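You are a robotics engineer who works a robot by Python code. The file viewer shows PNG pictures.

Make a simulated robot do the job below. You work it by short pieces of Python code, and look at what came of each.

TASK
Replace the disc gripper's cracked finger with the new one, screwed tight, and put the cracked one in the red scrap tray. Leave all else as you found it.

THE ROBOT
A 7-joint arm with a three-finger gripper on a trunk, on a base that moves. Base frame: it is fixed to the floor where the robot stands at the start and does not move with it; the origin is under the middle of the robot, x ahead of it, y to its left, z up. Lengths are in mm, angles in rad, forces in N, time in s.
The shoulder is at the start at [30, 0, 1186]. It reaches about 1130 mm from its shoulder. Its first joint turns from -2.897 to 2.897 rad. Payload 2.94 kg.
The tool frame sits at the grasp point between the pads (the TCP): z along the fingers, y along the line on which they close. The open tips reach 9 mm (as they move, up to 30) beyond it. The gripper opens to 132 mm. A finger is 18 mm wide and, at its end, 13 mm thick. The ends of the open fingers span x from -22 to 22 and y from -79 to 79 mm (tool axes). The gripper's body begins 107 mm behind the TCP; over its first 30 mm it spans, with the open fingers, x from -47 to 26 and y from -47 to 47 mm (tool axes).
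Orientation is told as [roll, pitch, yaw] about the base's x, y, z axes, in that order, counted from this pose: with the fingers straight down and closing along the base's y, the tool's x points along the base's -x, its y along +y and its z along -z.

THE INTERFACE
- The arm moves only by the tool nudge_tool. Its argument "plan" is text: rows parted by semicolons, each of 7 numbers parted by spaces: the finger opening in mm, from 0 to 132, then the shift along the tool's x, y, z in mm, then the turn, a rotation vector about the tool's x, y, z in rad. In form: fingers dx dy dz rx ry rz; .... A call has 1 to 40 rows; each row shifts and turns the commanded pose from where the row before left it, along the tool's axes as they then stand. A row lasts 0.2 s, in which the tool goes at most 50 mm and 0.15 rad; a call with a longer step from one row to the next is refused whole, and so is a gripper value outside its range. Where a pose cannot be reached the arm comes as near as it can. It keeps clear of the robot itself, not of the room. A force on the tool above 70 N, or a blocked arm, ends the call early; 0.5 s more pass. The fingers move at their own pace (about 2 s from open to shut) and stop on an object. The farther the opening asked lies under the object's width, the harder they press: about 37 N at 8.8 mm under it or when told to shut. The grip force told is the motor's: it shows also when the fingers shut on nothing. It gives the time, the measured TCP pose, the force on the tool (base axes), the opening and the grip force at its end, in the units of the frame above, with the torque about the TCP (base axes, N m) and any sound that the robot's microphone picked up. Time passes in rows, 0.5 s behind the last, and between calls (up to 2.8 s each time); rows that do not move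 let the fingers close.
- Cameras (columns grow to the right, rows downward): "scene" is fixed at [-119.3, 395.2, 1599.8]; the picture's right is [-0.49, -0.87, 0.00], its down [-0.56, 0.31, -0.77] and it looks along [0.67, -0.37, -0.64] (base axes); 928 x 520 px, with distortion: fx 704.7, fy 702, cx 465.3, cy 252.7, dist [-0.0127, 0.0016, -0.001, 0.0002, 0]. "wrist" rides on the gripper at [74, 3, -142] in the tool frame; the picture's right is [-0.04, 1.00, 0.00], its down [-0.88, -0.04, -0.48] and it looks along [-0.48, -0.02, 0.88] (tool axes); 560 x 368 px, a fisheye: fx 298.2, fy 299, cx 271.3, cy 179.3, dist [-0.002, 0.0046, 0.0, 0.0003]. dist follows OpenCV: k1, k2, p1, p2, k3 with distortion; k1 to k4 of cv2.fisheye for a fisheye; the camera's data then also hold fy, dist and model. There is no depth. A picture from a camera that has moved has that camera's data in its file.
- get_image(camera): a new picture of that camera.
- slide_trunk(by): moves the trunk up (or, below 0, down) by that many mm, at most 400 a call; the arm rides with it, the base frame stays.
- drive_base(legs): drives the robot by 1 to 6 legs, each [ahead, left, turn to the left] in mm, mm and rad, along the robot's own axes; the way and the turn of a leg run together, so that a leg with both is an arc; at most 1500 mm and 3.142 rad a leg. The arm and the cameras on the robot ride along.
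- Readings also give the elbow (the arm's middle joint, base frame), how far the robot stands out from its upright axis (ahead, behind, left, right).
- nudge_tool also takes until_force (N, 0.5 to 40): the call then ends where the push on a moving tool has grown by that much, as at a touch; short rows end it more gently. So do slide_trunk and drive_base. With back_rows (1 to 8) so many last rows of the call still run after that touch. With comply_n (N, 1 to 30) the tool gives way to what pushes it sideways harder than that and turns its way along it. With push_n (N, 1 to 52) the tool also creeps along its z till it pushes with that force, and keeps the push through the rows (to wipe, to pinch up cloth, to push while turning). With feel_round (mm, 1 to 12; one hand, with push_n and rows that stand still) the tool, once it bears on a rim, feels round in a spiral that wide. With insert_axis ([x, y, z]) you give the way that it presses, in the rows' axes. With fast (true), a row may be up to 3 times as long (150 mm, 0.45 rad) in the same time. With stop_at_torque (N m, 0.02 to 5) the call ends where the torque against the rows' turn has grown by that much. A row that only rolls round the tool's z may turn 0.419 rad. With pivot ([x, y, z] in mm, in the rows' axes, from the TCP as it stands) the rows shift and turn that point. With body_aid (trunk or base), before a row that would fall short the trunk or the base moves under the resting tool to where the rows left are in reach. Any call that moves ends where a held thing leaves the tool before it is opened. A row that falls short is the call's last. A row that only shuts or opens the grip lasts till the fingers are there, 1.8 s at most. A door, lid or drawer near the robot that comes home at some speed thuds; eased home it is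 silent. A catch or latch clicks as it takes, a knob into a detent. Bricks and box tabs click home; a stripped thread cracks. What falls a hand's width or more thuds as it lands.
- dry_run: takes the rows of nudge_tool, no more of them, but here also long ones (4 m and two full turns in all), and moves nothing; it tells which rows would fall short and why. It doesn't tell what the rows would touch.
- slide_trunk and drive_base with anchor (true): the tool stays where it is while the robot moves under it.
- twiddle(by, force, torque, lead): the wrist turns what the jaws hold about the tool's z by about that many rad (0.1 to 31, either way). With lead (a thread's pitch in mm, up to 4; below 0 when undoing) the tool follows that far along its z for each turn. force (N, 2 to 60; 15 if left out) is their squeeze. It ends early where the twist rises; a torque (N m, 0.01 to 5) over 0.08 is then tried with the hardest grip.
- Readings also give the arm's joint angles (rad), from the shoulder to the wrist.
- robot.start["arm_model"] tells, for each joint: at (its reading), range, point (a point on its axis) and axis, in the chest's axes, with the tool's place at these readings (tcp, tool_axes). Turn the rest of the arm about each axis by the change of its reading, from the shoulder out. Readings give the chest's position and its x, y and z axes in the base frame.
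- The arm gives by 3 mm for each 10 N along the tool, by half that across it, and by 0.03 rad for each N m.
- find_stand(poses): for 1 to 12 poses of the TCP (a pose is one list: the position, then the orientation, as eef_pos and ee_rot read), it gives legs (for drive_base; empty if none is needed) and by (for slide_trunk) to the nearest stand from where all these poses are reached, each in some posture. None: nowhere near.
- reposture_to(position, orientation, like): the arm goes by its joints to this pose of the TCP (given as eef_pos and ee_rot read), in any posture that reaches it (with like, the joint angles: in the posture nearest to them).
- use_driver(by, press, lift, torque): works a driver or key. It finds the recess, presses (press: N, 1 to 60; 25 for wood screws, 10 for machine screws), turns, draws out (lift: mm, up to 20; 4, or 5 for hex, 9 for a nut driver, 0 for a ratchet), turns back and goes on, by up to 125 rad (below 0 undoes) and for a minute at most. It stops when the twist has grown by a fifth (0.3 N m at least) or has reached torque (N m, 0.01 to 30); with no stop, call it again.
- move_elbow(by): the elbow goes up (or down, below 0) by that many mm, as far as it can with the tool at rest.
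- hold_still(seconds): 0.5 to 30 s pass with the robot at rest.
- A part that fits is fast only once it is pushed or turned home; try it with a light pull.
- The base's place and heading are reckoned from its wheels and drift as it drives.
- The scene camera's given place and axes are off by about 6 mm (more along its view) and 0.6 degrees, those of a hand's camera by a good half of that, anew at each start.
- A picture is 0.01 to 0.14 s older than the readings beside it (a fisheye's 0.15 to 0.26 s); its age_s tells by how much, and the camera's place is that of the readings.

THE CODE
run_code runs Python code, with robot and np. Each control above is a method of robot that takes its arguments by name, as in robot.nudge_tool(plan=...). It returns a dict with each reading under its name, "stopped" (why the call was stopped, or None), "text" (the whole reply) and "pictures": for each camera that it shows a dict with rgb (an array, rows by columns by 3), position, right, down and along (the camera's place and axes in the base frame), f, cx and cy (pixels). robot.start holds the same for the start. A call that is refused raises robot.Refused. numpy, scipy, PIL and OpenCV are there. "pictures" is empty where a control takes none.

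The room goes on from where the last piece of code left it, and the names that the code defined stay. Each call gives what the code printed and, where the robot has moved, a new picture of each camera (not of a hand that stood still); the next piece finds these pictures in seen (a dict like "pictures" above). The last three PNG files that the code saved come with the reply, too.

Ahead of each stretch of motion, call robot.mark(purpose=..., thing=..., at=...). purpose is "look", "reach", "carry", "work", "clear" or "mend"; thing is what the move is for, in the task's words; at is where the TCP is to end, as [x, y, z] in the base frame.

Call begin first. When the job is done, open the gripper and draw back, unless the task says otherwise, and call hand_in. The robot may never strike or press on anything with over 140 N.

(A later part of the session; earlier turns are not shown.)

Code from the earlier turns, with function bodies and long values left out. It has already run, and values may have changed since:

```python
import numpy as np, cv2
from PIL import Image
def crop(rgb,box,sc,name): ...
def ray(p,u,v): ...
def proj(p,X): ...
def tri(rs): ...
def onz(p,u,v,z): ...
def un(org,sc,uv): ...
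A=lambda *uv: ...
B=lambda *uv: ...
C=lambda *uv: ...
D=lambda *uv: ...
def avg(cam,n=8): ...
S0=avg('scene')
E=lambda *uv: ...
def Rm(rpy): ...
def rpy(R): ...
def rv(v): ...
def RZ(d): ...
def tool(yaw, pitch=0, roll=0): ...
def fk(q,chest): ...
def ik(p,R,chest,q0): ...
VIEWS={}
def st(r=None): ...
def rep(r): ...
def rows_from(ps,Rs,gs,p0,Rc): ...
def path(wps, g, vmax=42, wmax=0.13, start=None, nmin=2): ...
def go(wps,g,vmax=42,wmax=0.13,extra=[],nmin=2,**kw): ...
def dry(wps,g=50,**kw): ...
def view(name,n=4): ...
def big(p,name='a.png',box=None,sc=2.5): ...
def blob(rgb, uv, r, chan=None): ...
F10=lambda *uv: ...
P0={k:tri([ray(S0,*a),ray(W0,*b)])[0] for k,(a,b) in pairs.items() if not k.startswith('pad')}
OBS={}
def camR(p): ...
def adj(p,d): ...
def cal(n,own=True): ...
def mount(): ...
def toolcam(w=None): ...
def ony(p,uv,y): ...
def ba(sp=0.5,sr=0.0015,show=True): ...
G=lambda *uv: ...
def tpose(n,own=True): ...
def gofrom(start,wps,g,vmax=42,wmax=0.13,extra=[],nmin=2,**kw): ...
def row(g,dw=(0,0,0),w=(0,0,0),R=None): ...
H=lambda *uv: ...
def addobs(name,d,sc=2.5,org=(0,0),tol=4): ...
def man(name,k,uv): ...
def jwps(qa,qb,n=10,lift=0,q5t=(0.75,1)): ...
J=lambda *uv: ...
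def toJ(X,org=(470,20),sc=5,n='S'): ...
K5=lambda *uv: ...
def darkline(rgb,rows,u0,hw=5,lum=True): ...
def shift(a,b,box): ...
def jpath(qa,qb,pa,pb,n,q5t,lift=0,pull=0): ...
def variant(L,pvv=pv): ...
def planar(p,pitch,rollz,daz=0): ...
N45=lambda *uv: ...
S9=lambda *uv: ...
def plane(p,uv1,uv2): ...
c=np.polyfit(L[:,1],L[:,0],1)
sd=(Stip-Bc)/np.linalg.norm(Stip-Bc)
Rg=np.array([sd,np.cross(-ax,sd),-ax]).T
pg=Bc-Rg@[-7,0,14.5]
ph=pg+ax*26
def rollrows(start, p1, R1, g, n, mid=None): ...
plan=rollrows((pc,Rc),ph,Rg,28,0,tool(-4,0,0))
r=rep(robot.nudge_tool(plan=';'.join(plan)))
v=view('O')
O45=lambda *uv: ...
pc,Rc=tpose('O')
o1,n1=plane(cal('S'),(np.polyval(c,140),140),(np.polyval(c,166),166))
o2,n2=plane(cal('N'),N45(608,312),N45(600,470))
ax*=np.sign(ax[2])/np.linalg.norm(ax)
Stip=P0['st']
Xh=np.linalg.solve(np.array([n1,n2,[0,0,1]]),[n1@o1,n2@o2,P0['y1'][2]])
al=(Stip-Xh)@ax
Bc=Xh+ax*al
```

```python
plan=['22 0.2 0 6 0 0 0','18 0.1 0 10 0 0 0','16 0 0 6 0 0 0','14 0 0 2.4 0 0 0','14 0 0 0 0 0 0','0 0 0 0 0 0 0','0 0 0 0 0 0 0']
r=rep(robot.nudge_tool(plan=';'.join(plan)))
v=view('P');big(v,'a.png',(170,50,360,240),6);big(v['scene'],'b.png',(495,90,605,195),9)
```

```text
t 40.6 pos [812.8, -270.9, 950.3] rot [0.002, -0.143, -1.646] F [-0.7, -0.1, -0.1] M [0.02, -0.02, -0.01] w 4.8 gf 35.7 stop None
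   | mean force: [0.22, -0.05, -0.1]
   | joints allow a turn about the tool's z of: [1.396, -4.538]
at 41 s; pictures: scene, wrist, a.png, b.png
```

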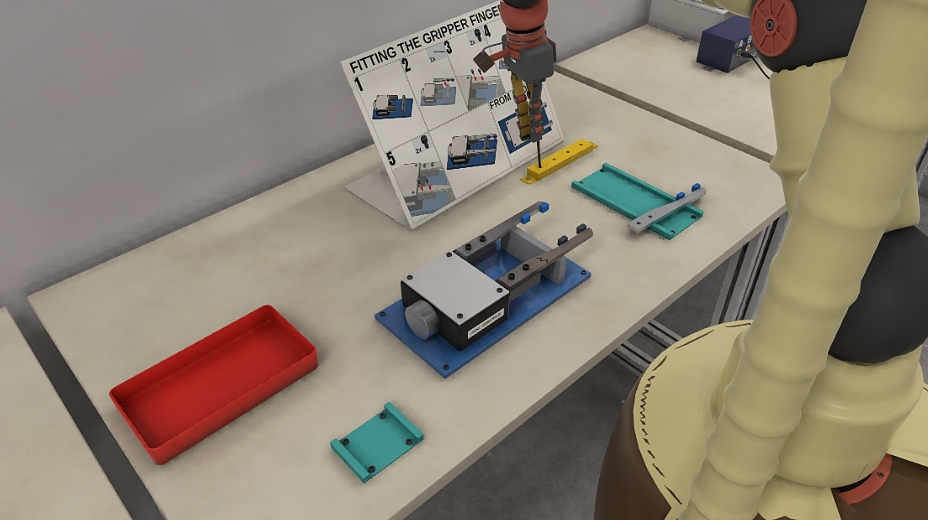

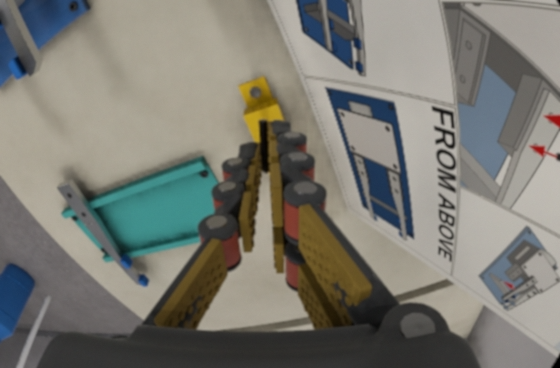

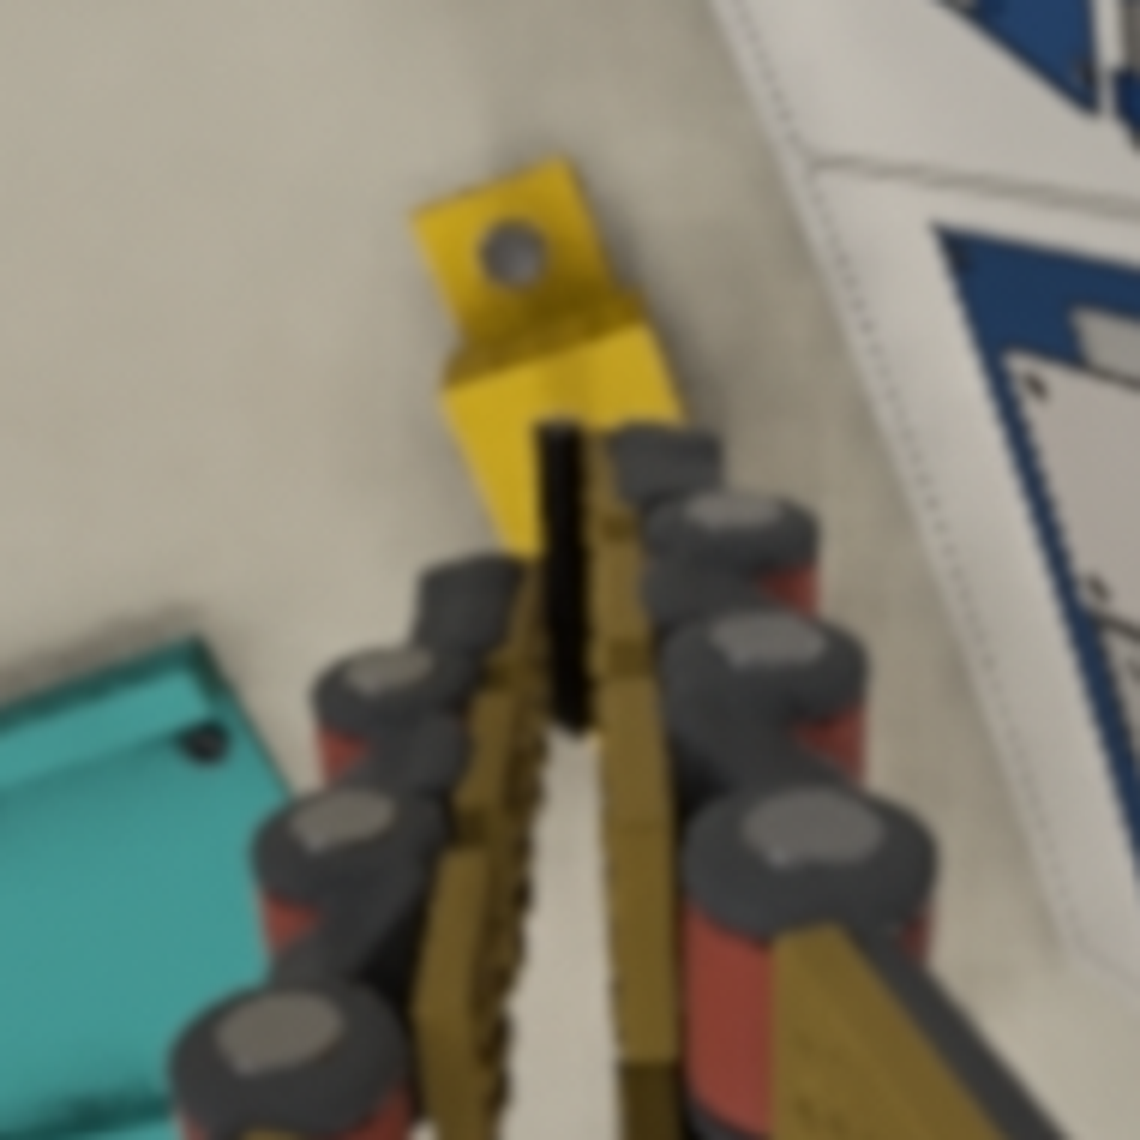

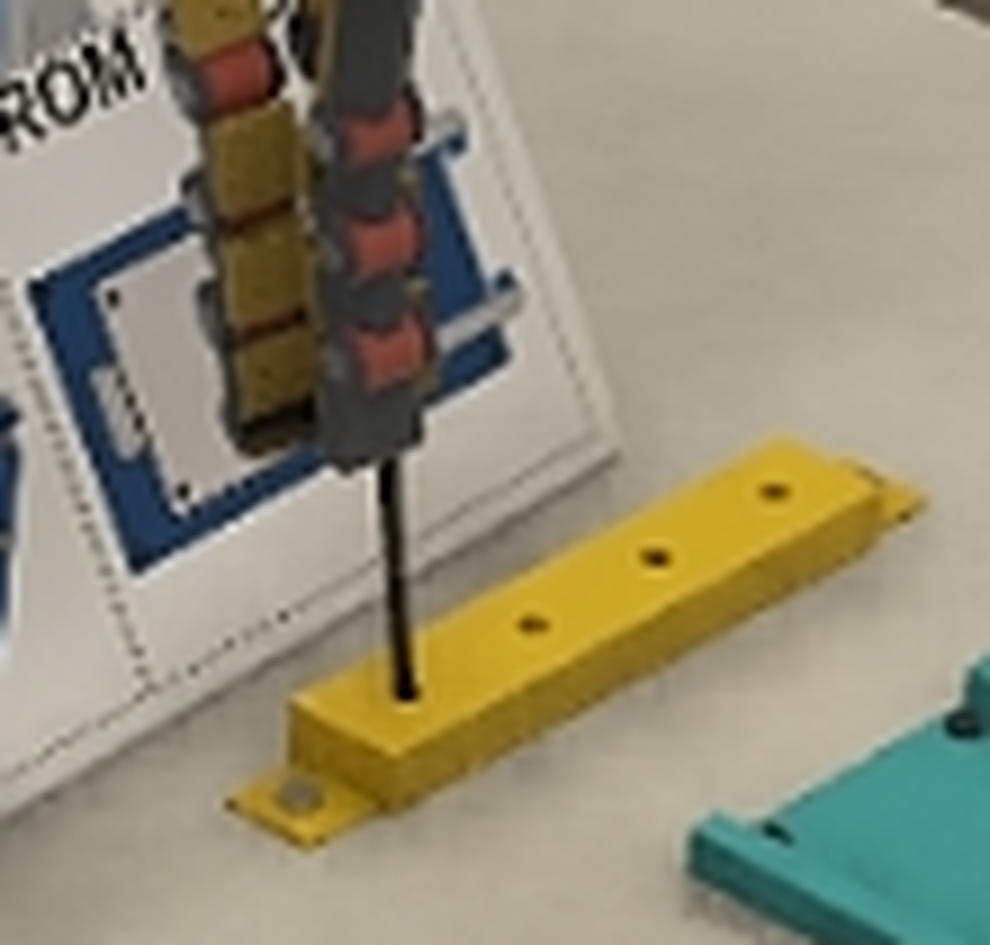

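```python
KEYGRIP2=tpose('P');pc,Rc=st()
KT=np.array([-7,0,106.5]);Rs=tool(-94)
top=lambda k:P0[k]+[0,0,3]
pt=top('s2')+[0,0,22]-Rs@KT;print(pt)
robot.mark(purpose='carry',thing='hex key',at=list(pt))
pe=pc-Rc[:,2]*18
plan=['0 0 0 -4 0 0 0','0 0 0 -7 0 0 0','0 0 0 -9 0 0 0']+path([(pc-Rc[:,2]*50,Rc),(np.array([770,-230,1050.]),tool(-94,-4)),(np.array([620,-125,1068.]),Rs),(pt,Rs)],0,start=(pc-Rc[:,2]*20,Rc))
r=rep(robot.nudge_tool(plan=';'.join(plan)));print(r['joint angles'])
v=view('Q');big(v,'a.png',(150,30,390,240),5);big(v['scene'],'b.png',(470,170,590,310),7)
```

```text
[ 528.1   -63.66 1041.54]
t 44.6 pos [528.6, -61.8, 1041.2] rot [0.001, -0.002, -1.641] F [0.1, -0.2, 0.4] M [0.03, 0.01, -0.03] w 4.8 gf 35.3 stop None
   | joints allow a turn about the tool's z of: [1.222, -4.712]
[-0.113, -0.307, 0.922, 1.702, 0.0, 0.82, 1.754]
at 45 s; pictures: scene, wrist, a.png, b.png
```

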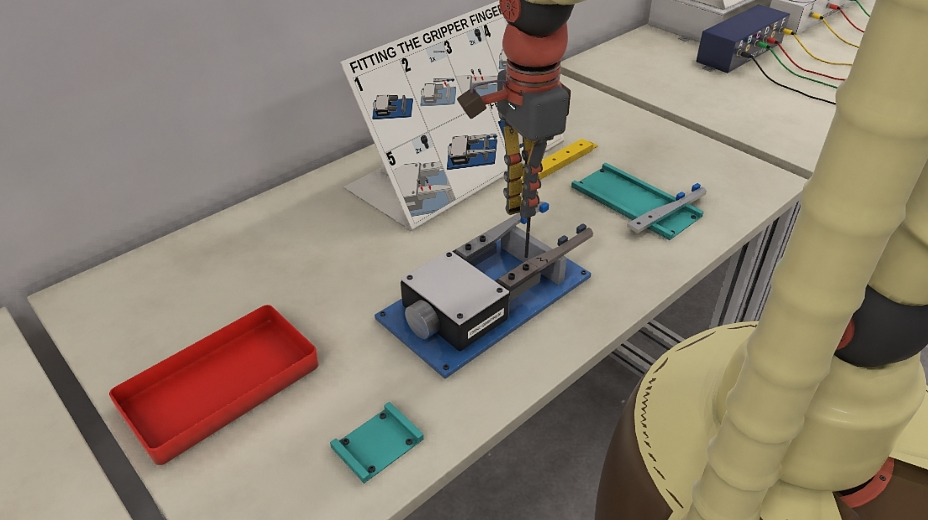

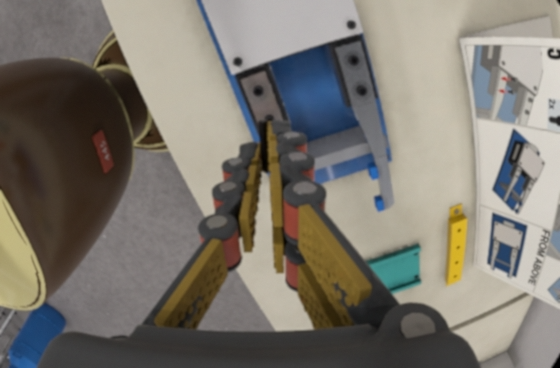

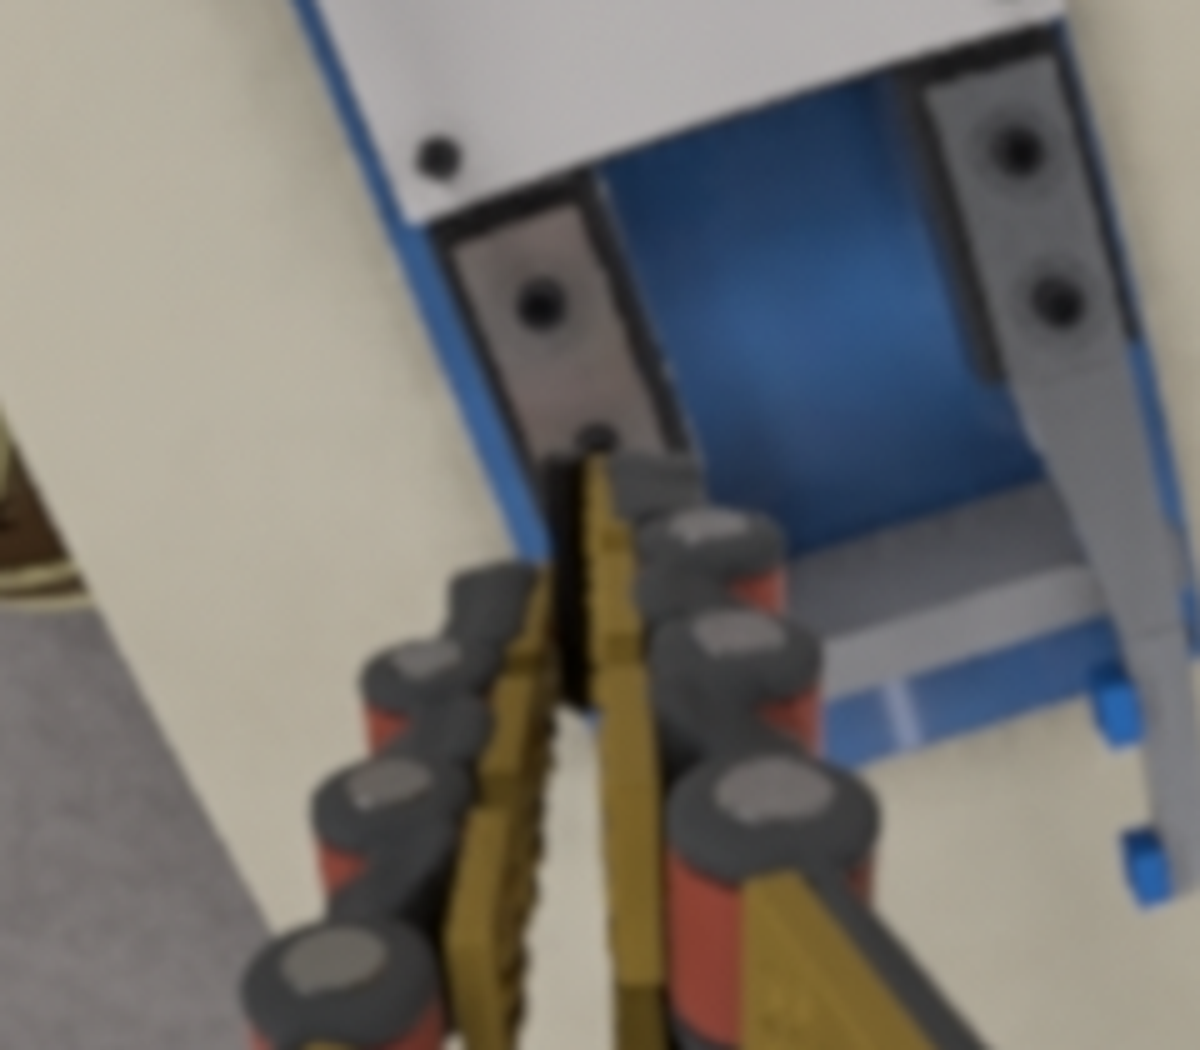

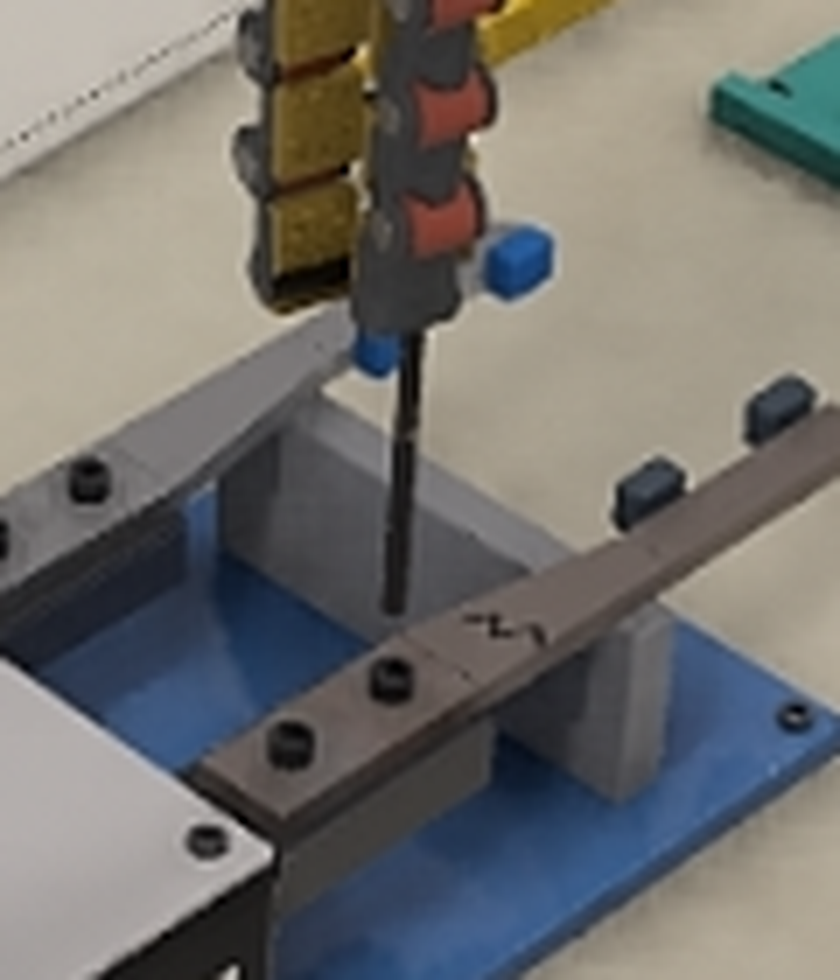

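```python
addobs('Q',dict(c1=(438,158),s1=(541,304),o1=(1019,150),o2=(1058,300)),5,(150,30));addobs('Q',dict(c4=(351,24),y1=(457.5,232),y2=(457,248)),1)
man('P','g1',un((170,50),6,(513,252)))
ba(0.8,0.003,show=['s1','s2','c1','o1'])
pP,RP=tpose('P');print('hole in tool at grip',RP.T@(Xh-pP),'bend',RP.T@(Bc-pP))
pc,Rc=tpose('Q');print(pc,rpy(Rc))
T=lambda X:toJ(X,(470,170),7)
print('tip',T(pc+Rc@KT),'long at 30',T(pc+Rc@[-7,0,45]),'short end',T(pc+Rc@[22,0,14.5]),'pad corner',T(pc+Rc@[22,2.5,30]),'s2',T(P0['s2']))
sc=avg('scene',12);L=darkline(sc['rgb'],range(236,256),527,4);print(L[:,0],L[:,2]);cf=np.polyfit(L[:,1],L[:,0],1)
pr=proj(cal('S'),[pc+Rc@KT,pc+Rc@(KT-[0,0,40])]);print(pr,np.polyval(cf,pr[:,1]))
print(sc['rgb'][252:262,523:530,0])
```

```text
w [ 4.15 -0.64  1.63] [-2.4  -3.13 -2.7 ] sd [0.36 0.47 0.6 ] [1.93 1.65 1.39] 
s [ 3.63  2.6  17.82] [4.5  0.63 5.4 ]
pads [[-0.9, 0.7], [-0.6, 1.1], [-0.7, 0.3], [-0.0, -0.3], [0.8, 0.0], [0.6, -0.5], [-0.4, 0.3], [0.9, -0.5], [1.1, 0.8]] [ 8.47 29.51]
A rms 0.15 {} [ 1.36 -1.29 -1.69] [-1.48  4.81 -3.97]
B rms 0.15 {} [-0.06 -0.01  0.93] [ 1.05  0.68 -0.37]
C rms 0.13 {} [-0.75  0.4   0.48] [-4.64 -0.81  2.62]
D rms 0.15 {} [-0.15  0.46 -1.18] [ 0.27 -1.39 -1.96]
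E rms 0.04 {} [ 0.54 -0.27  0.45] [ 2.   -0.31  0.73]
F rms 0.15 {} [ 0.29  1.03 -0.12] [-1.01 -0.32 -0.45]
G rms 0.06 {} [-0.29 -0.55 -0.27] [ 7.56 -0.7  -0.17]
I rms 0.04 {} [-0.76 -0.34 -0.07] [ 1.01 -1.34 -0.34]
N rms 0.13 {} [-1.1  -0.33 -1.7 ] [-0.26 -1.86 -0.94]
O rms 0.07 {} [ 0.72 -1.68 -0.28] [0.13 0.1  0.16]
P rms 0.03 {} [-0.63 -0.66 -0.21] [ 2.44 -2.11 -0.46]
Q rms 0.05 {} [ 0.35 -0.14 -0.32] [0.94 1.57 1.21]
S rms 0.15 {}
c1 [505.64 -12.49 908.52] [0.5  0.45 0.87]
o1 [610.12 -20.53 910.02] [0.54 0.47 0.86]
s1 [520.73 -41.75 910.1 ] [0.49 0.46 0.85]
s2 [527.67 -70.94 909.83] [0.51 0.48 0.86]
hole in tool at grip [-6.13 -0.44 95.45] bend [-6.21 -0.42 16.43]
[ 527.32  -62.09 1040.03] [ 0.    0.   -1.64]
tip [[391.   599.36]] long at 30 [[407.34 362.67]] short end [[283.82 275.94]] pad corner [[274.7  333.17]] s2 [[391.33 681.59]]
[527.18 527.14 527.19 527.09 526.98 526.94 526.93 526.61 526.55 526.69 526.34 526.36 526.32 526.27 526.25 526.13 526.12 526.1  526.03 525.88] [3.24 3.18 3.07 3.09 3.17 3.48 3.58 3.49 3.33 2.87 3.49 3.54 3.42 3.41 3.41 3.27 3.12 3.26 3.17 3.12]
[[525.43 255.19]
 [526.93 233.51]] [525.86 527.41]
[[ 75  82  32  29  31  67  85]
 [ 76  71  30  30  31  65  84]
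 [ 76  66  29  29  33  68  82]
 [ 75  56  28  29  37  74  80]
 [ 74  50  27  27  37  76  80]
 [ 73  61  34  29  45  79  79]
 [ 70  70  74  67  77  79  79]
 [ 67  65  68  68  72  88  96]
 [ 64  63  64  79  78 102 106]
 [ 63  65  87 105  98  95 102]]
at 45 s; pictures: none, as the robot has not moved
```

```python
KT=np.array([-6.9,-0.4,108.4])
pt=top('s2')+[0,0,5]-Rs@KT
robot.mark(purpose='work',thing='outer screw of the cracked finger',at=list(pt))
gofrom((pc,Rc),[(pt,Rs)],0,vmax=10)
sc=avg('scene',12);L=darkline(sc['rgb'],range(240,258),527,4);cf=np.polyfit(L[:,1],L[:,0],1);pr=proj(cal('S'),top('s2'))[0];print('lateral px',np.polyval(cf,pr[1])-pr[0])
big(sc,'b.png',(495,225,555,295),14)
```

```text
t 45.5 pos [529.5, -64.8, 1028.3] rot [0.001, -0.002, -1.642] F [0.1, -0.3, -0.8] M [-0.02, 0.04, 0.02] w 4.8 gf 35.5 stop None
   | joints allow a turn about the tool's z of: [1.222, -4.712]
lateral px 0.2557584206258525
at 45 s; pictures: scene, wrist, b.png
```

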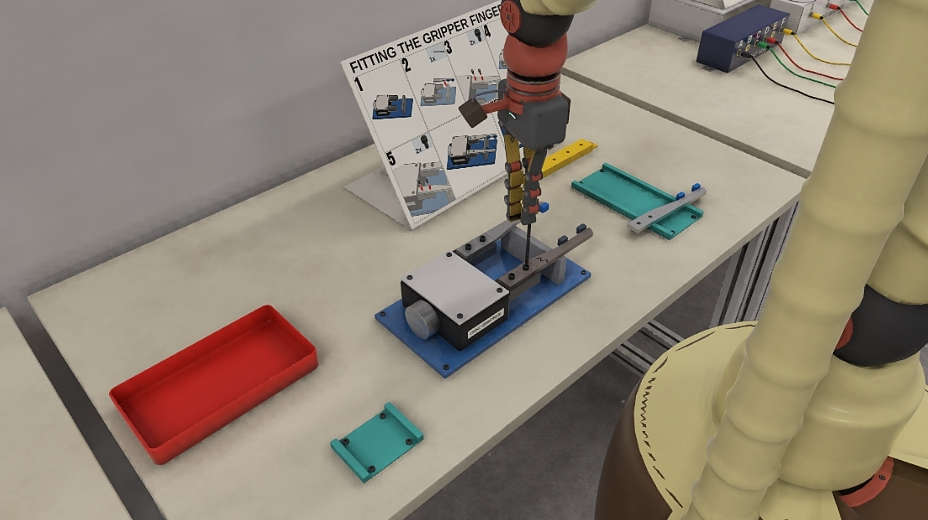

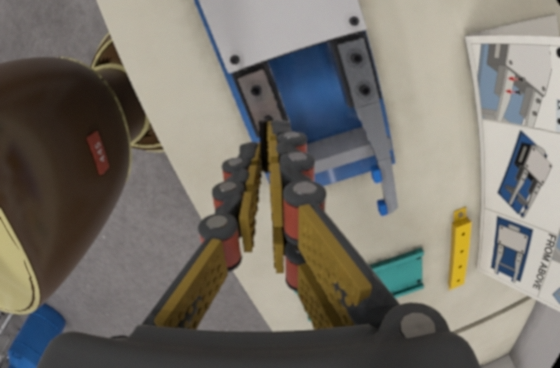

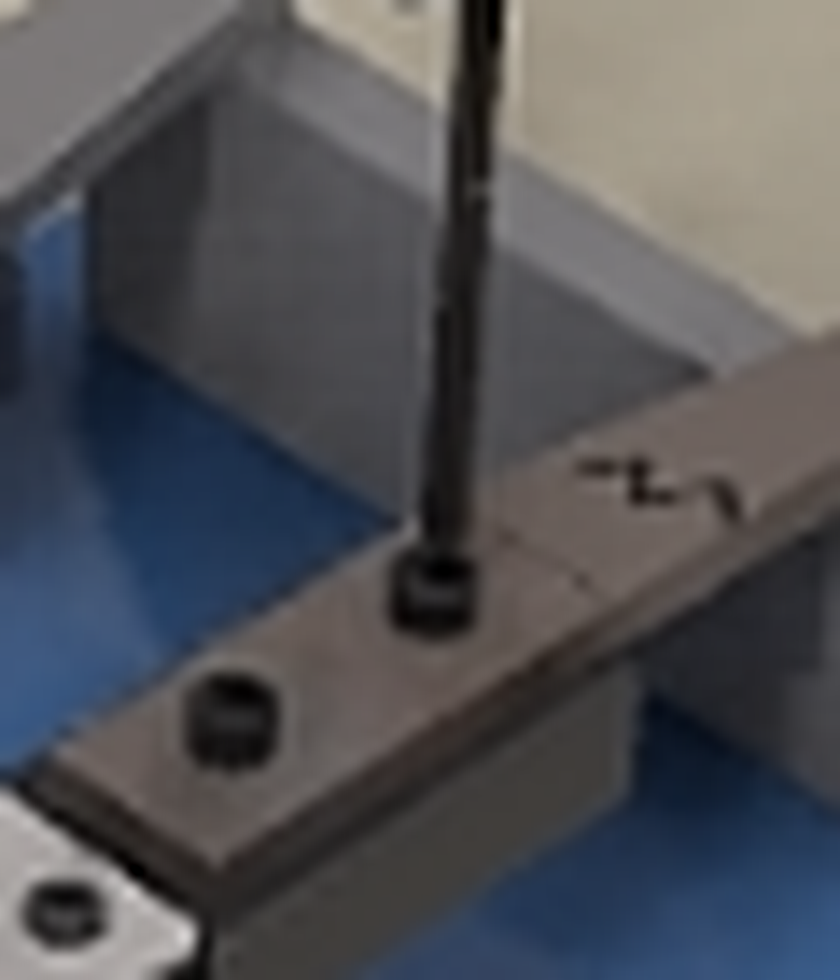

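```python
r=rep(robot.use_driver(by=-14,press=10,lift=5));print(r['joint angles'])
v=view('R');big(v,'a.png',(150,30,390,240),5);big(v['scene'],'b.png',(470,170,590,310),7)
```

```text
t 115.2 pos [529.0, -69.9, 1025.8] rot [0.003, 0.062, 2.593] F [-0.5, -0.6, 0.5] M [-0.02, -0.02, 0.02] w 4.8 gf 35.6 stop None
   | turned: -4.904
[-0.122, -0.204, 0.742, 1.871, -0.066, 0.684, -2.417]
at 115 s; pictures: scene, wrist, a.png, b.png
```

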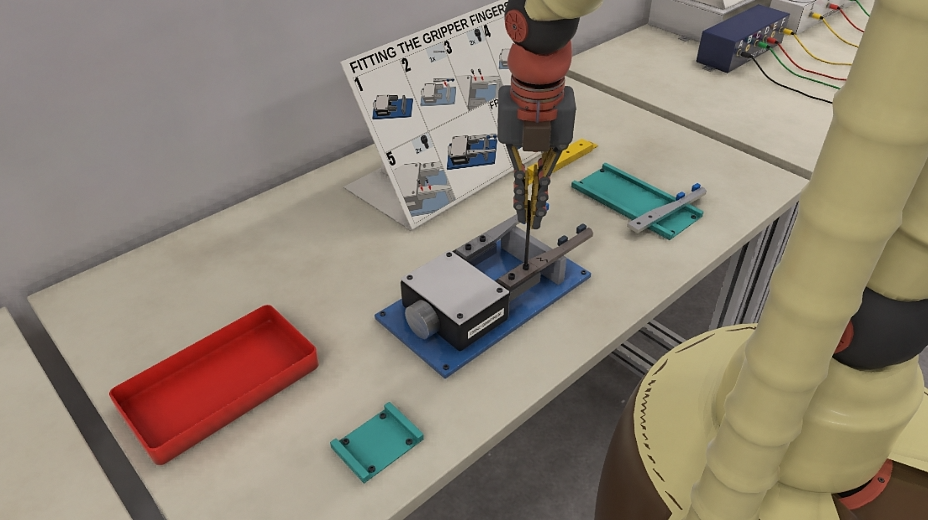

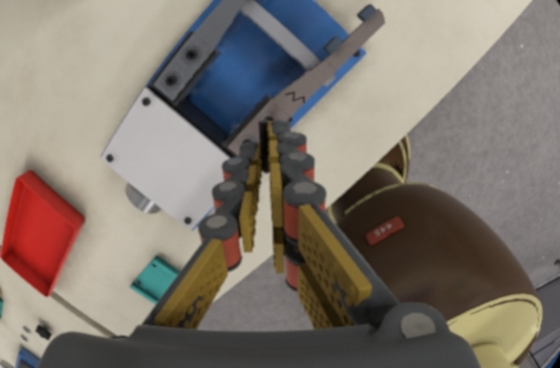

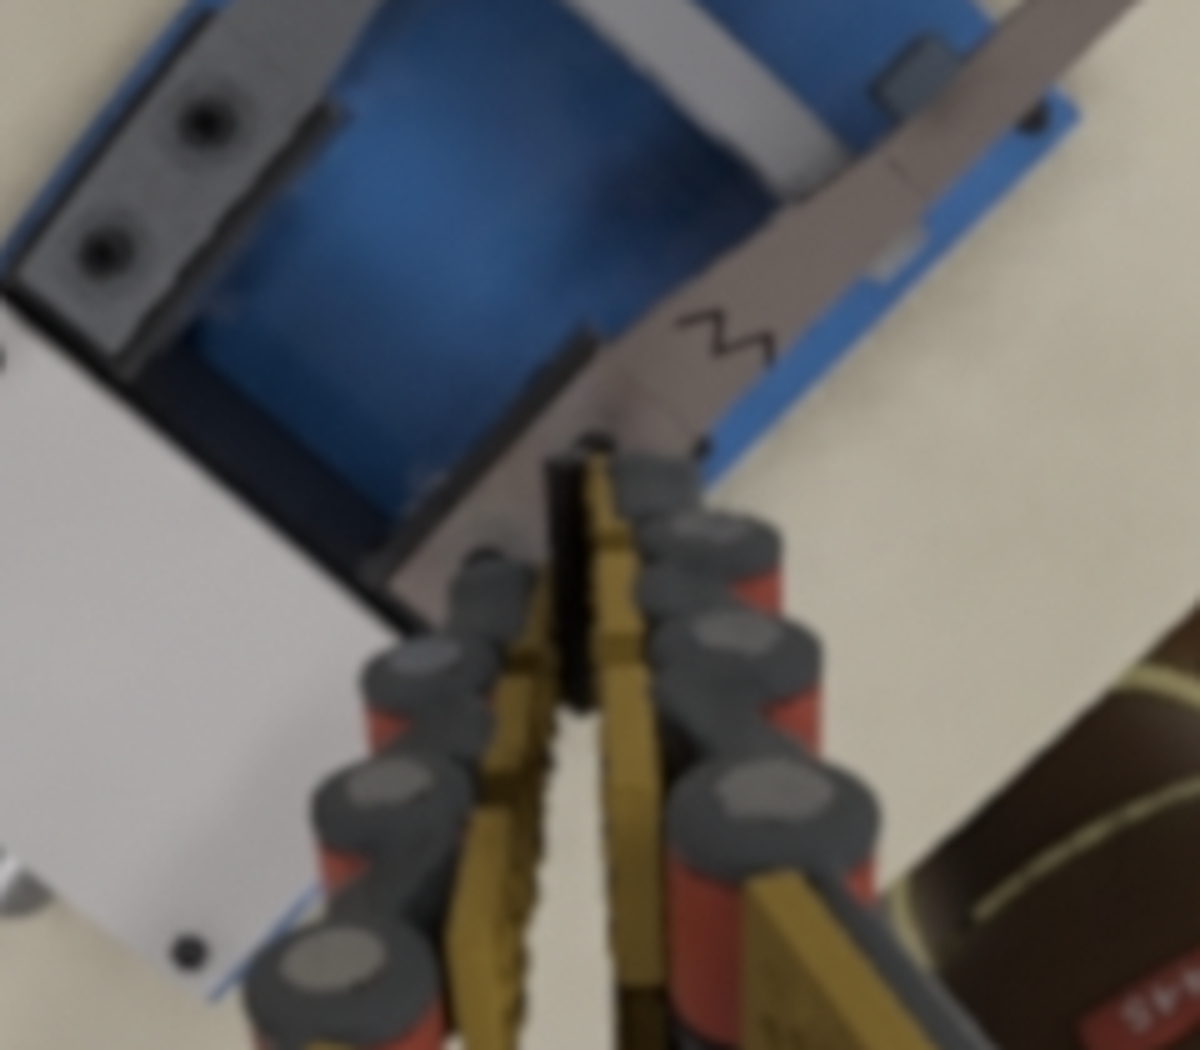

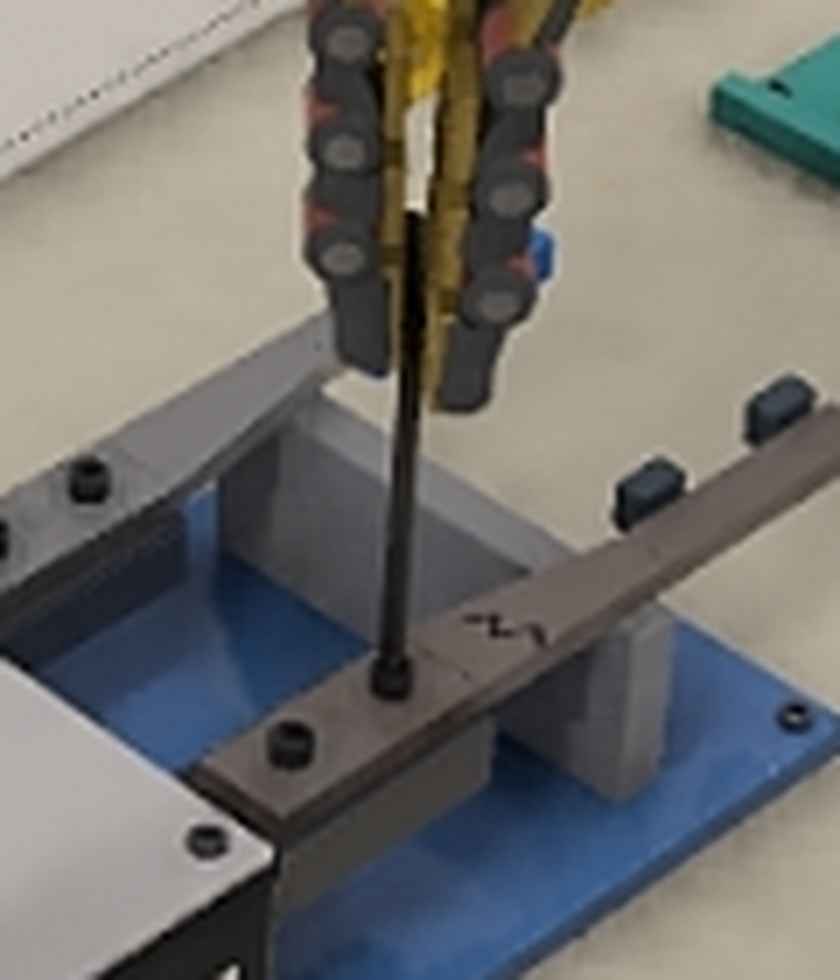

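```python
print(r['text'])
sc=avg('scene',16)
def pair(a,b,box,scl,name):
    A=Image.fromarray(a['rgb']).crop(box);B=Image.fromarray(b['rgb']).crop(box);W=Image.new('RGB',(A.width*2*scl,A.height*scl))
    W.paste(A.resize((A.width*scl,A.height*scl),Image.BICUBIC),(0,0));W.paste(B.resize((A.width*scl,A.height*scl),Image.BICUBIC),(A.width*scl,0))
    W=W.point(lambda x:int(255*(x/255)**0.6));W.save(name)
pair(S0,sc,(504,255,536,285),22,'a.png')
print(S0['rgb'][261:274,521:531,0]);print(sc['rgb'][261:274,521:531,0])
```

```text
time_s: 115.2
eef_pos: [529.0, -69.9, 1025.8]
ee_rot: [0.003, 0.062, 2.593]
contact_force: [-0.5, -0.6, 0.5]
moment: [-0.02, -0.02, 0.02]
grip_width: 4.8
grasp_force: 35.6
joint angles: [-0.122, -0.204, 0.742, 1.871, -0.066, 0.684, -2.417]
elbow: [206.2, -100.1, 1577.2]
trunk travel left (down, up): [-249.0, 291.0]
robot x, y, heading: [69.5, -113.5, -0.002]
stands out: [534.0, 295.0, 273.0, 270.0]
chest position: [74.8, -109.2, 1185.0]
chest axes: [[1.0, 0.0, -0.0032], [0.0, 1.0, -0.0012], [0.0032, 0.0012, 1.0]]
turned: -4.904
[[ 34  52  65  67  90 108 102  95 102 106]
 [ 37  35  57 105 110 108 108 104  98  98]
 [ 55  81 102  99  95  92  97 103 100  92]
 [ 94  99  71  43  38  24  44  79  94  97]
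 [103  82  43  40  15   0   6  38  84 101]
 [ 98  76  33  54  37  33  22  41  80 102]
 [ 98  74  23  42  54  54  45  37  77  96]
 [ 97  71  17  20  19  21  19  33  80  93]
 [ 98  83  28  14  15  15  13  36  84  91]
 [100  99  80  64  46  43  57  77  92  92]
 [103 100  97  96  93  94  94  96  94  92]
 [102 101  98  96 100 102  96  96  99 100]
 [106 104 101  97  99 100  97 103  99  79]]
[[35 53 69 32 17 28 45 84 90 97]
 [39 38 56 27 15 26 46 94 86 89]
 [52 73 88 33 17 29 42 81 87 82]
 [83 90 48 16 23 39 18 41 80 90]
 [97 77 35 15 17 20 11 39 75 96]
 [94 76 24 22 22 20 24 36 76 95]
 [94 74 21 23 27 34 29 36 79 93]
 [92 73 22 20 22 23 22 37 80 90]
 [91 86 56 30 16 15 20 53 82 88]
 [92 90 83 71 61 59 62 76 86 88]
 [95 91 85 85 88 89 85 81 87 86]
 [96 94 90 88 91 91 89 85 92 93]
 [97 97 93 88 87 89 89 90 94 79]]
at 115 s; pictures: a.png
```

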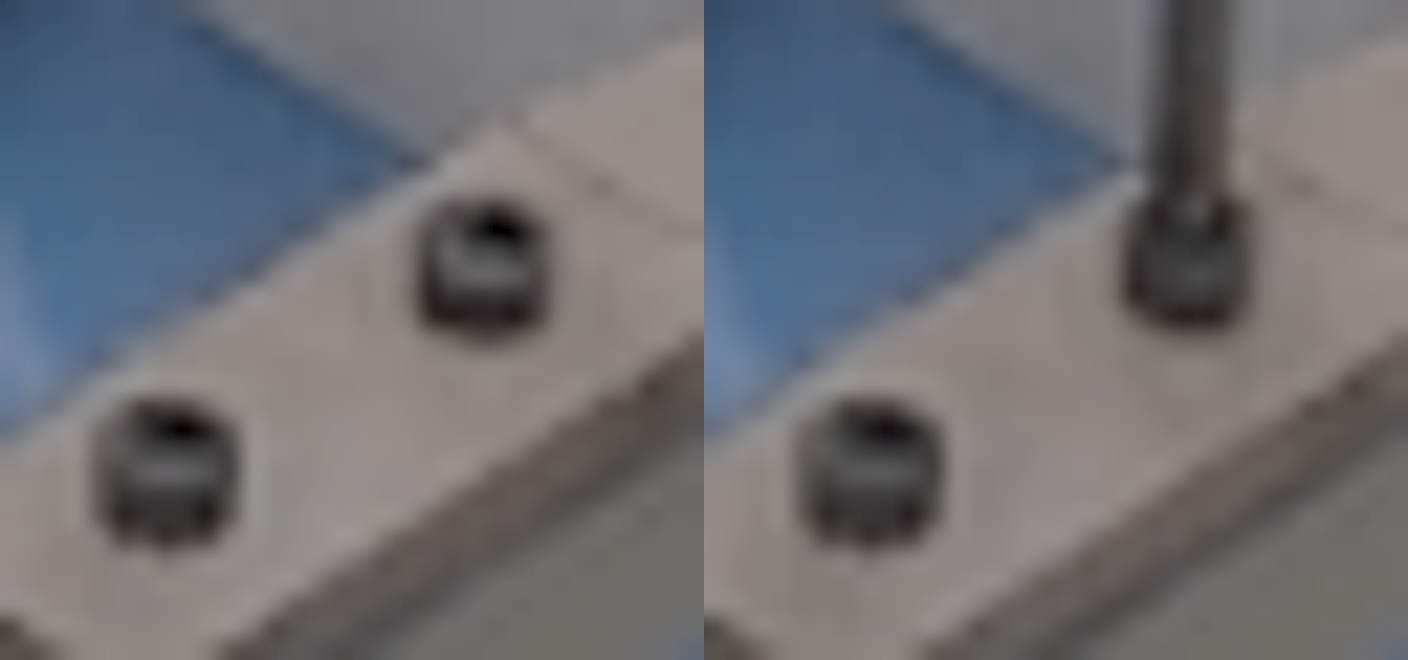

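```python
addobs('R',dict(o1=(103,253),o2=(206,124),c1=(187,952)),5,(150,30));addobs('R',dict(c4=(146,101),c3=(109,158)),1)
ba(0.8,0.003,show=['s1','s2'])
pc,Rc=tpose('R');print(pc+Rc@KT,top('s2'))
def yawof(R): return np.degrees(np.arctan2(-R[1,0],-R[0,0]))
y0=yawof(Rc);y1=-110
tip1=top('s1')+[0,0,3]
Ra=tool(y0-28);pa=np.r_[(pc[:2]*.3+tip1[:2]*.7),tip1[2]+108.4+9]
Rb=tool(y1+28);Re=tool(y1);pe=tip1-Re@KT
n=int(np.ceil(np.radians(y0-28-y1-28)/0.41));dr=np.radians(y0-28-y1-28)/n
plan=path([(pc+[0,5,7],tool(y0-10,2)),(pa,Ra)],0,start=(pc,Rc))+['0 0 0 0 0 0 %.5f'%dr]*n+path([(pe,Re)],0,start=(pa,Rb))
robot.mark(purpose='carry',thing='hex key',at=list(pe))
r=rep(robot.nudge_tool(plan=';'.join(plan)));print(r['joint angles'])
v=view('T');big(v,'a.png',(150,30,390,240),5);big(v['scene'],'b.png',(480,200,550,300),10)
```

```text
w [ 4.46 -0.5   1.61] [-1.52 -4.36 -3.05] sd [0.35 0.46 0.59] [1.91 1.58 1.39] 
s [ 2.15  2.71 19.11] [4.48 1.86 5.11]
pads [[-1.0, 0.7], [-0.7, 1.2], [-0.8, 0.3], [-0.1, -0.2], [0.7, 0.0], [0.5, -0.6], [-0.6, 0.3], [0.8, -0.5], [1.0, 0.8]] [ 8.46 29.58]
A rms 0.16 {} [ 1.61 -0.94 -1.9 ] [-1.13  5.12 -3.5 ]
B rms 0.16 {'r1': [-0.0, -0.6]} [ 0.21 -0.11  1.03] [ 0.7   0.92 -0.27]
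C rms 0.13 {} [-0.69  0.39  0.46] [-4.8  -0.56  3.13]
D rms 0.15 {} [-0.12  0.45 -1.26] [ 0.14 -1.16 -1.49]
E rms 0.05 {} [ 0.56 -0.29  0.36] [ 1.83 -0.09  1.2 ]
F rms 0.14 {} [ 0.34  1.04 -0.16] [-0.97 -0.22 -0.19]
G rms 0.06 {} [-0.2  -0.63 -0.12] [ 7.15 -0.24 -0.09]
I rms 0.04 {} [-0.83 -0.49 -0.04] [ 1.25 -1.06 -0.48]
N rms 0.14 {} [-1.25 -0.3  -1.37] [-0.1  -1.51  0.18]
O rms 0.07 {} [ 0.62 -1.79 -0.25] [-0.21  0.45  0.45]
P rms 0.03 {} [-0.61 -0.67 -0.21] [ 2.49 -2.06 -0.45]
Q rms 0.09 {} [ 0.3  -0.23 -0.53] [0.89 1.99 2.07]
R rms 20.08 {'c1': [43.3, -46.4]} [ 0.97  0.04 -0.07] [ 1.14 -0.2  -7.85]
S rms 0.15 {}
s1 [520.85 -41.49 909.98] [0.45 0.43 0.85]
s2 [527.84 -70.66 909.66] [0.48 0.45 0.85]
[527.27 -69.72 916.59] [527.84 -70.66 912.66]
t 119.4 pos [525.9, -35.3, 1025.7] rot [-0.01, 0.0, -1.922] F [0.6, 0.0, -0.1] M [-0.02, -0.01, 0.01] w 4.8 gf 35.6 stop None
   | joints allow a turn about the tool's z of: [0.873, -5.061]
[-0.173, -0.14, 0.7, 1.848, 0.009, 0.742, 2.091]
at 119 s; pictures: scene, wrist, a.png, b.png
```

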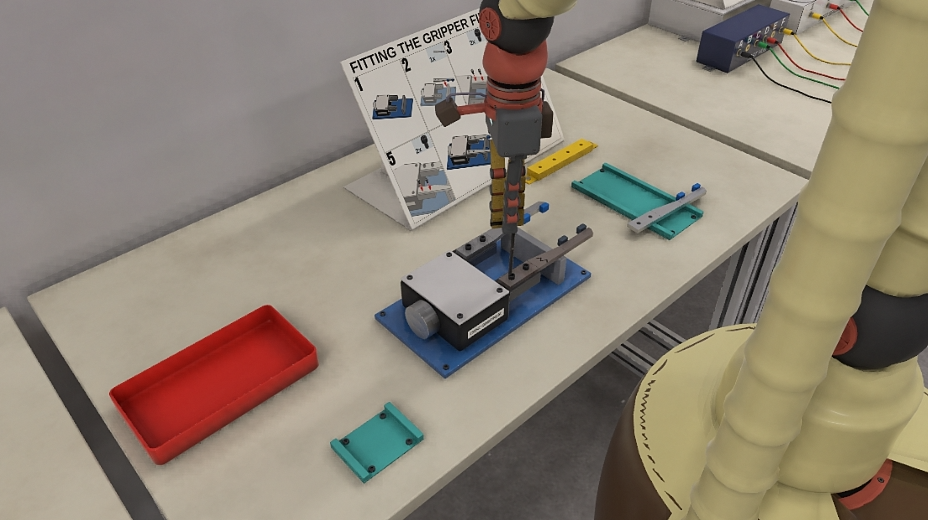

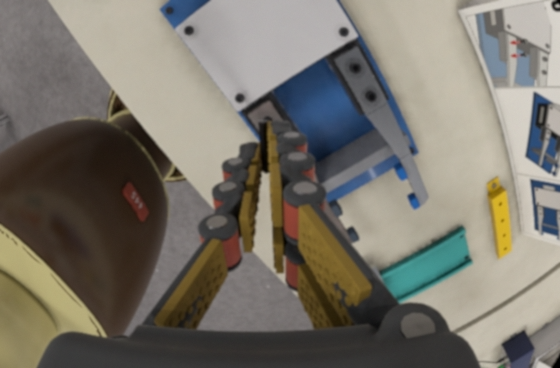

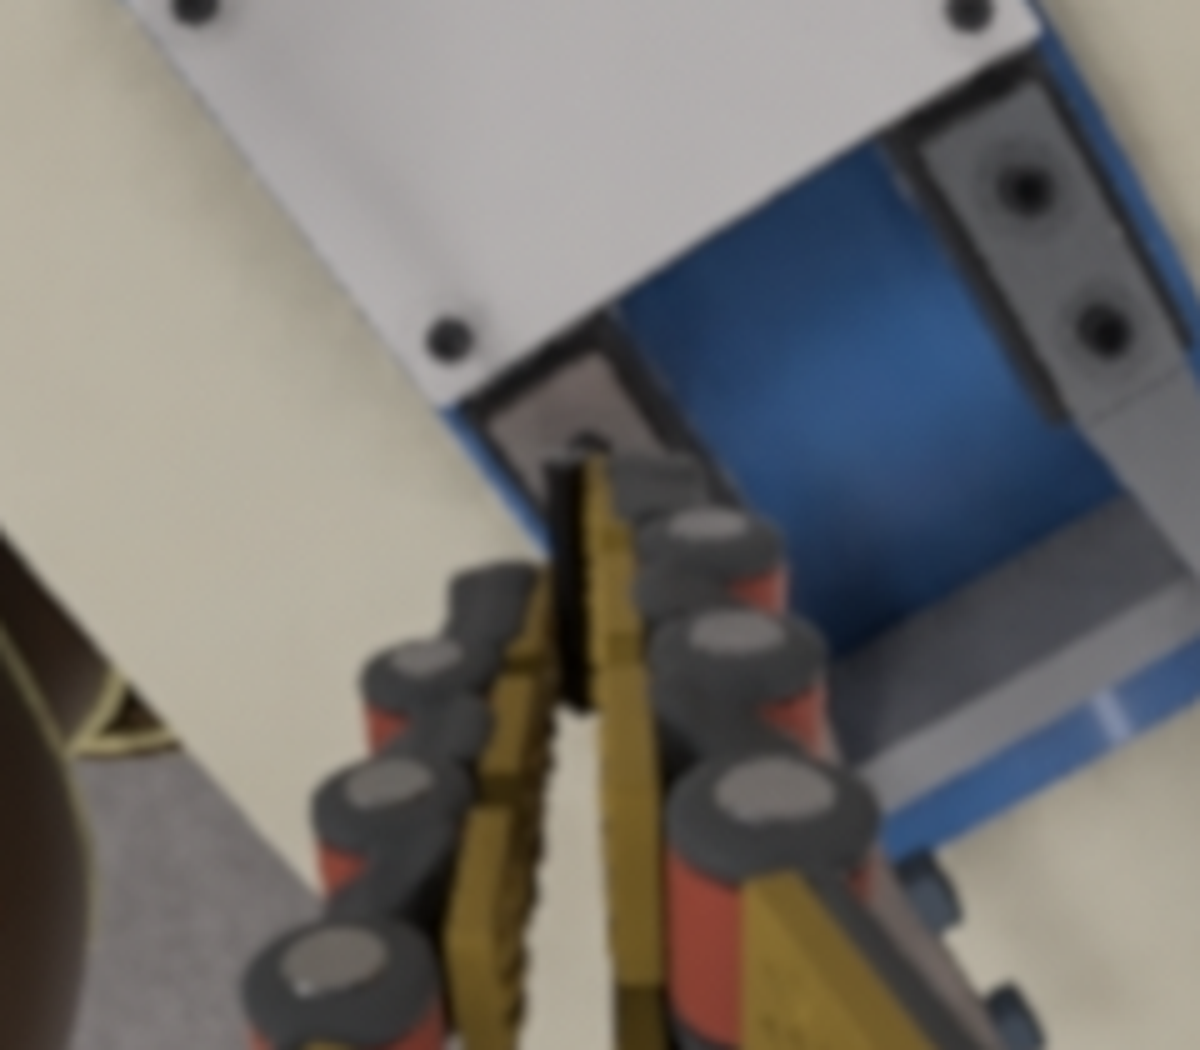

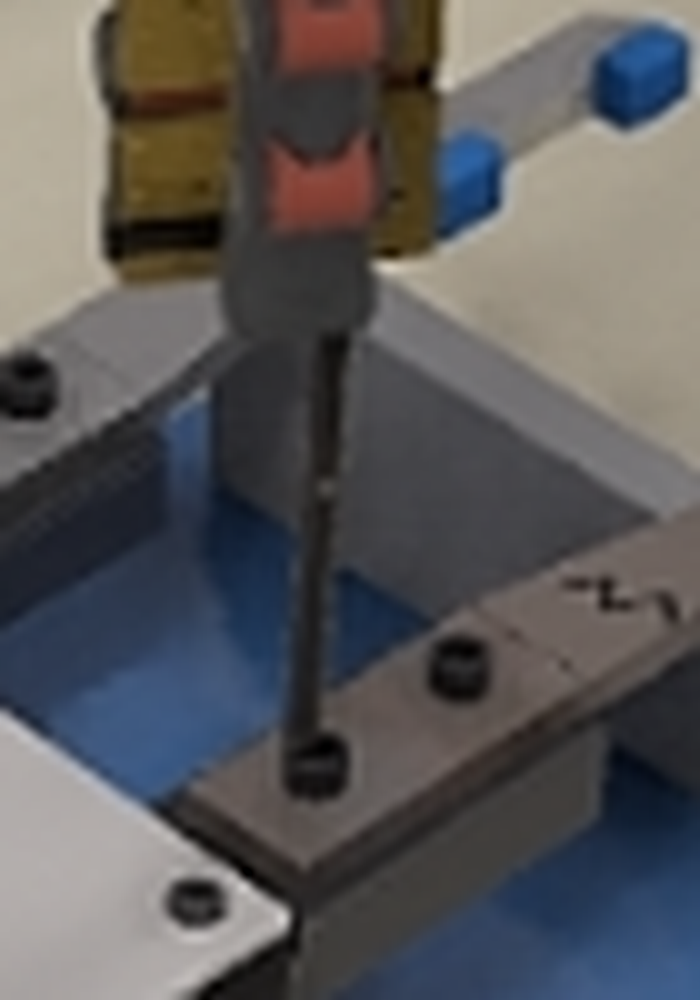

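```python
OBS[('R','c2')]=OBS.pop(('R','c1'))
addobs('T',dict(c1=(449,340),o1=(1028,189),o2=(1105,331),c2=(194,5),c4=(968,10)),5,(150,30))
b=blob(VIEWS['R']['scene']['rgb'],(525.7,266.8),3.3)
ba(0.8,0.003,show=['s1','s2'])
def keyline(n,rows,u0,sc=None):
    sc=sc or VIEWS[n]['scene'];pc,Rc=tpose(n)
    L=np.vstack([darkline(sc['rgb'],[r],u0(r),4) for r in rows]);cf=np.polyfit(L[:,1],L[:,0],1)
    o,nn=plane(cal('S'),(np.polyval(cf,rows[0]),rows[0]),(np.polyval(cf,rows[-1]),rows[-1]))
    nt=Rc.T@nn;dd=nn@(o-pc)
    print(n,'resid',np.std(L[:,0]-np.polyval(cf,L[:,1])).round(2),'normal in tool',nt,'offset of key from model at z=40,108:',[round(dd-nt@[KT[0],KT[1],z],2) for z in(40,108.4)])
    return cf
sc=avg('scene',16)
cf=keyline('T',range(236,270),lambda r:513-(r-236)*0.1,sc)
keyline('R',range(232,261),lambda r:527.5-(r-232)*0.07)
keyline('Q',range(222,256),lambda r:528-(r-222)*0.07)
pc,Rc=tpose('T');print(pc,pc+Rc@KT,top('s1'),Rc.T@(top('s1')-pc),rpy(Rc))
pr=proj(cal('S'),top('s1'))[0];print('lateral px',np.polyval(cf,pr[1])-pr[0])
```

```text
w [ 4.26 -0.7   1.61] [-2.95 -3.37 -3.09] sd [0.34 0.45 0.59] [1.78 1.54 1.37] 
s [ 2.7   3.53 19.02] [5.19 1.39 5.48]
pads [[-0.9, 0.7], [-0.6, 1.1], [-0.8, 0.3], [-0.1, -0.2], [0.7, -0.0], [0.5, -0.6], [-0.5, 0.3], [0.8, -0.5], [1.0, 0.8]] [ 8.43 29.42]
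A rms 0.15 {} [ 1.66 -1.31 -1.45] [-1.02  4.52 -3.5 ]
B rms 0.15 {} [ 0.22 -0.02  1.3 ] [1.66 0.38 0.05]
C rms 0.13 {} [-0.78  0.33  0.52] [-4.27 -0.86  3.11]
D rms 0.15 {} [-0.15  0.39 -1.13] [ 0.54 -1.62 -1.58]
E rms 0.05 {} [ 0.53 -0.32  0.5 ] [ 2.35 -0.55  1.08]
F rms 0.15 {} [ 0.27  0.95 -0.11] [-0.91 -0.43 -0.26]
G rms 0.05 {} [-0.23 -0.64 -0.04] [ 7.95 -0.67  0.41]
I rms 0.05 {} [-0.78 -0.45 -0.1 ] [ 1.31 -1.36 -0.28]
N rms 0.13 {} [-1.07 -0.41 -1.42] [ 0.13 -2.18 -0.24]
O rms 0.07 {} [ 0.66 -1.81 -0.23] [0.22 0.04 0.38]
P rms 0.03 {} [-0.65 -0.72 -0.23] [ 2.68 -2.18 -0.47]
Q rms 0.07 {} [ 0.33 -0.51  0.02] [1.04 1.85 2.27]
R rms 0.06 {} [ 0.34  0.25 -0.31] [-1.06 -0.32  0.04]
T rms 0.10 {} [ 0.25  0.76 -0.78] [ -2.28   5.92 -24.44]
S rms 0.16 {}
s1 [520.9  -41.61 909.79] [0.44 0.41 0.84]
s2 [527.85 -70.78 909.51] [0.46 0.43 0.85]
T resid 0.59 normal in tool [ 0.96  0.28 -0.03] offset of key from model at z=40,108: [np.float64(0.21), np.float64(2.12)]
R resid 0.07 normal in tool [ 0.07 -1.   -0.01] offset of key from model at z=40,108: [np.float64(-0.53), np.float64(-0.16)]
Q resid 0.08 normal in tool [ 0.85  0.52 -0.  ] offset of key from model at z=40,108: [np.float64(-0.48), np.float64(-0.47)]
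[ 525.65  -35.93 1026.75] [521.27 -41.95 918.38] [520.9  -41.61 912.79] [ -6.69  -0.77 114.  ] [-0.02 -0.   -1.9 ]
lateral px -1.521801571352512
at 119 s; pictures: none, as the robot has not moved
```

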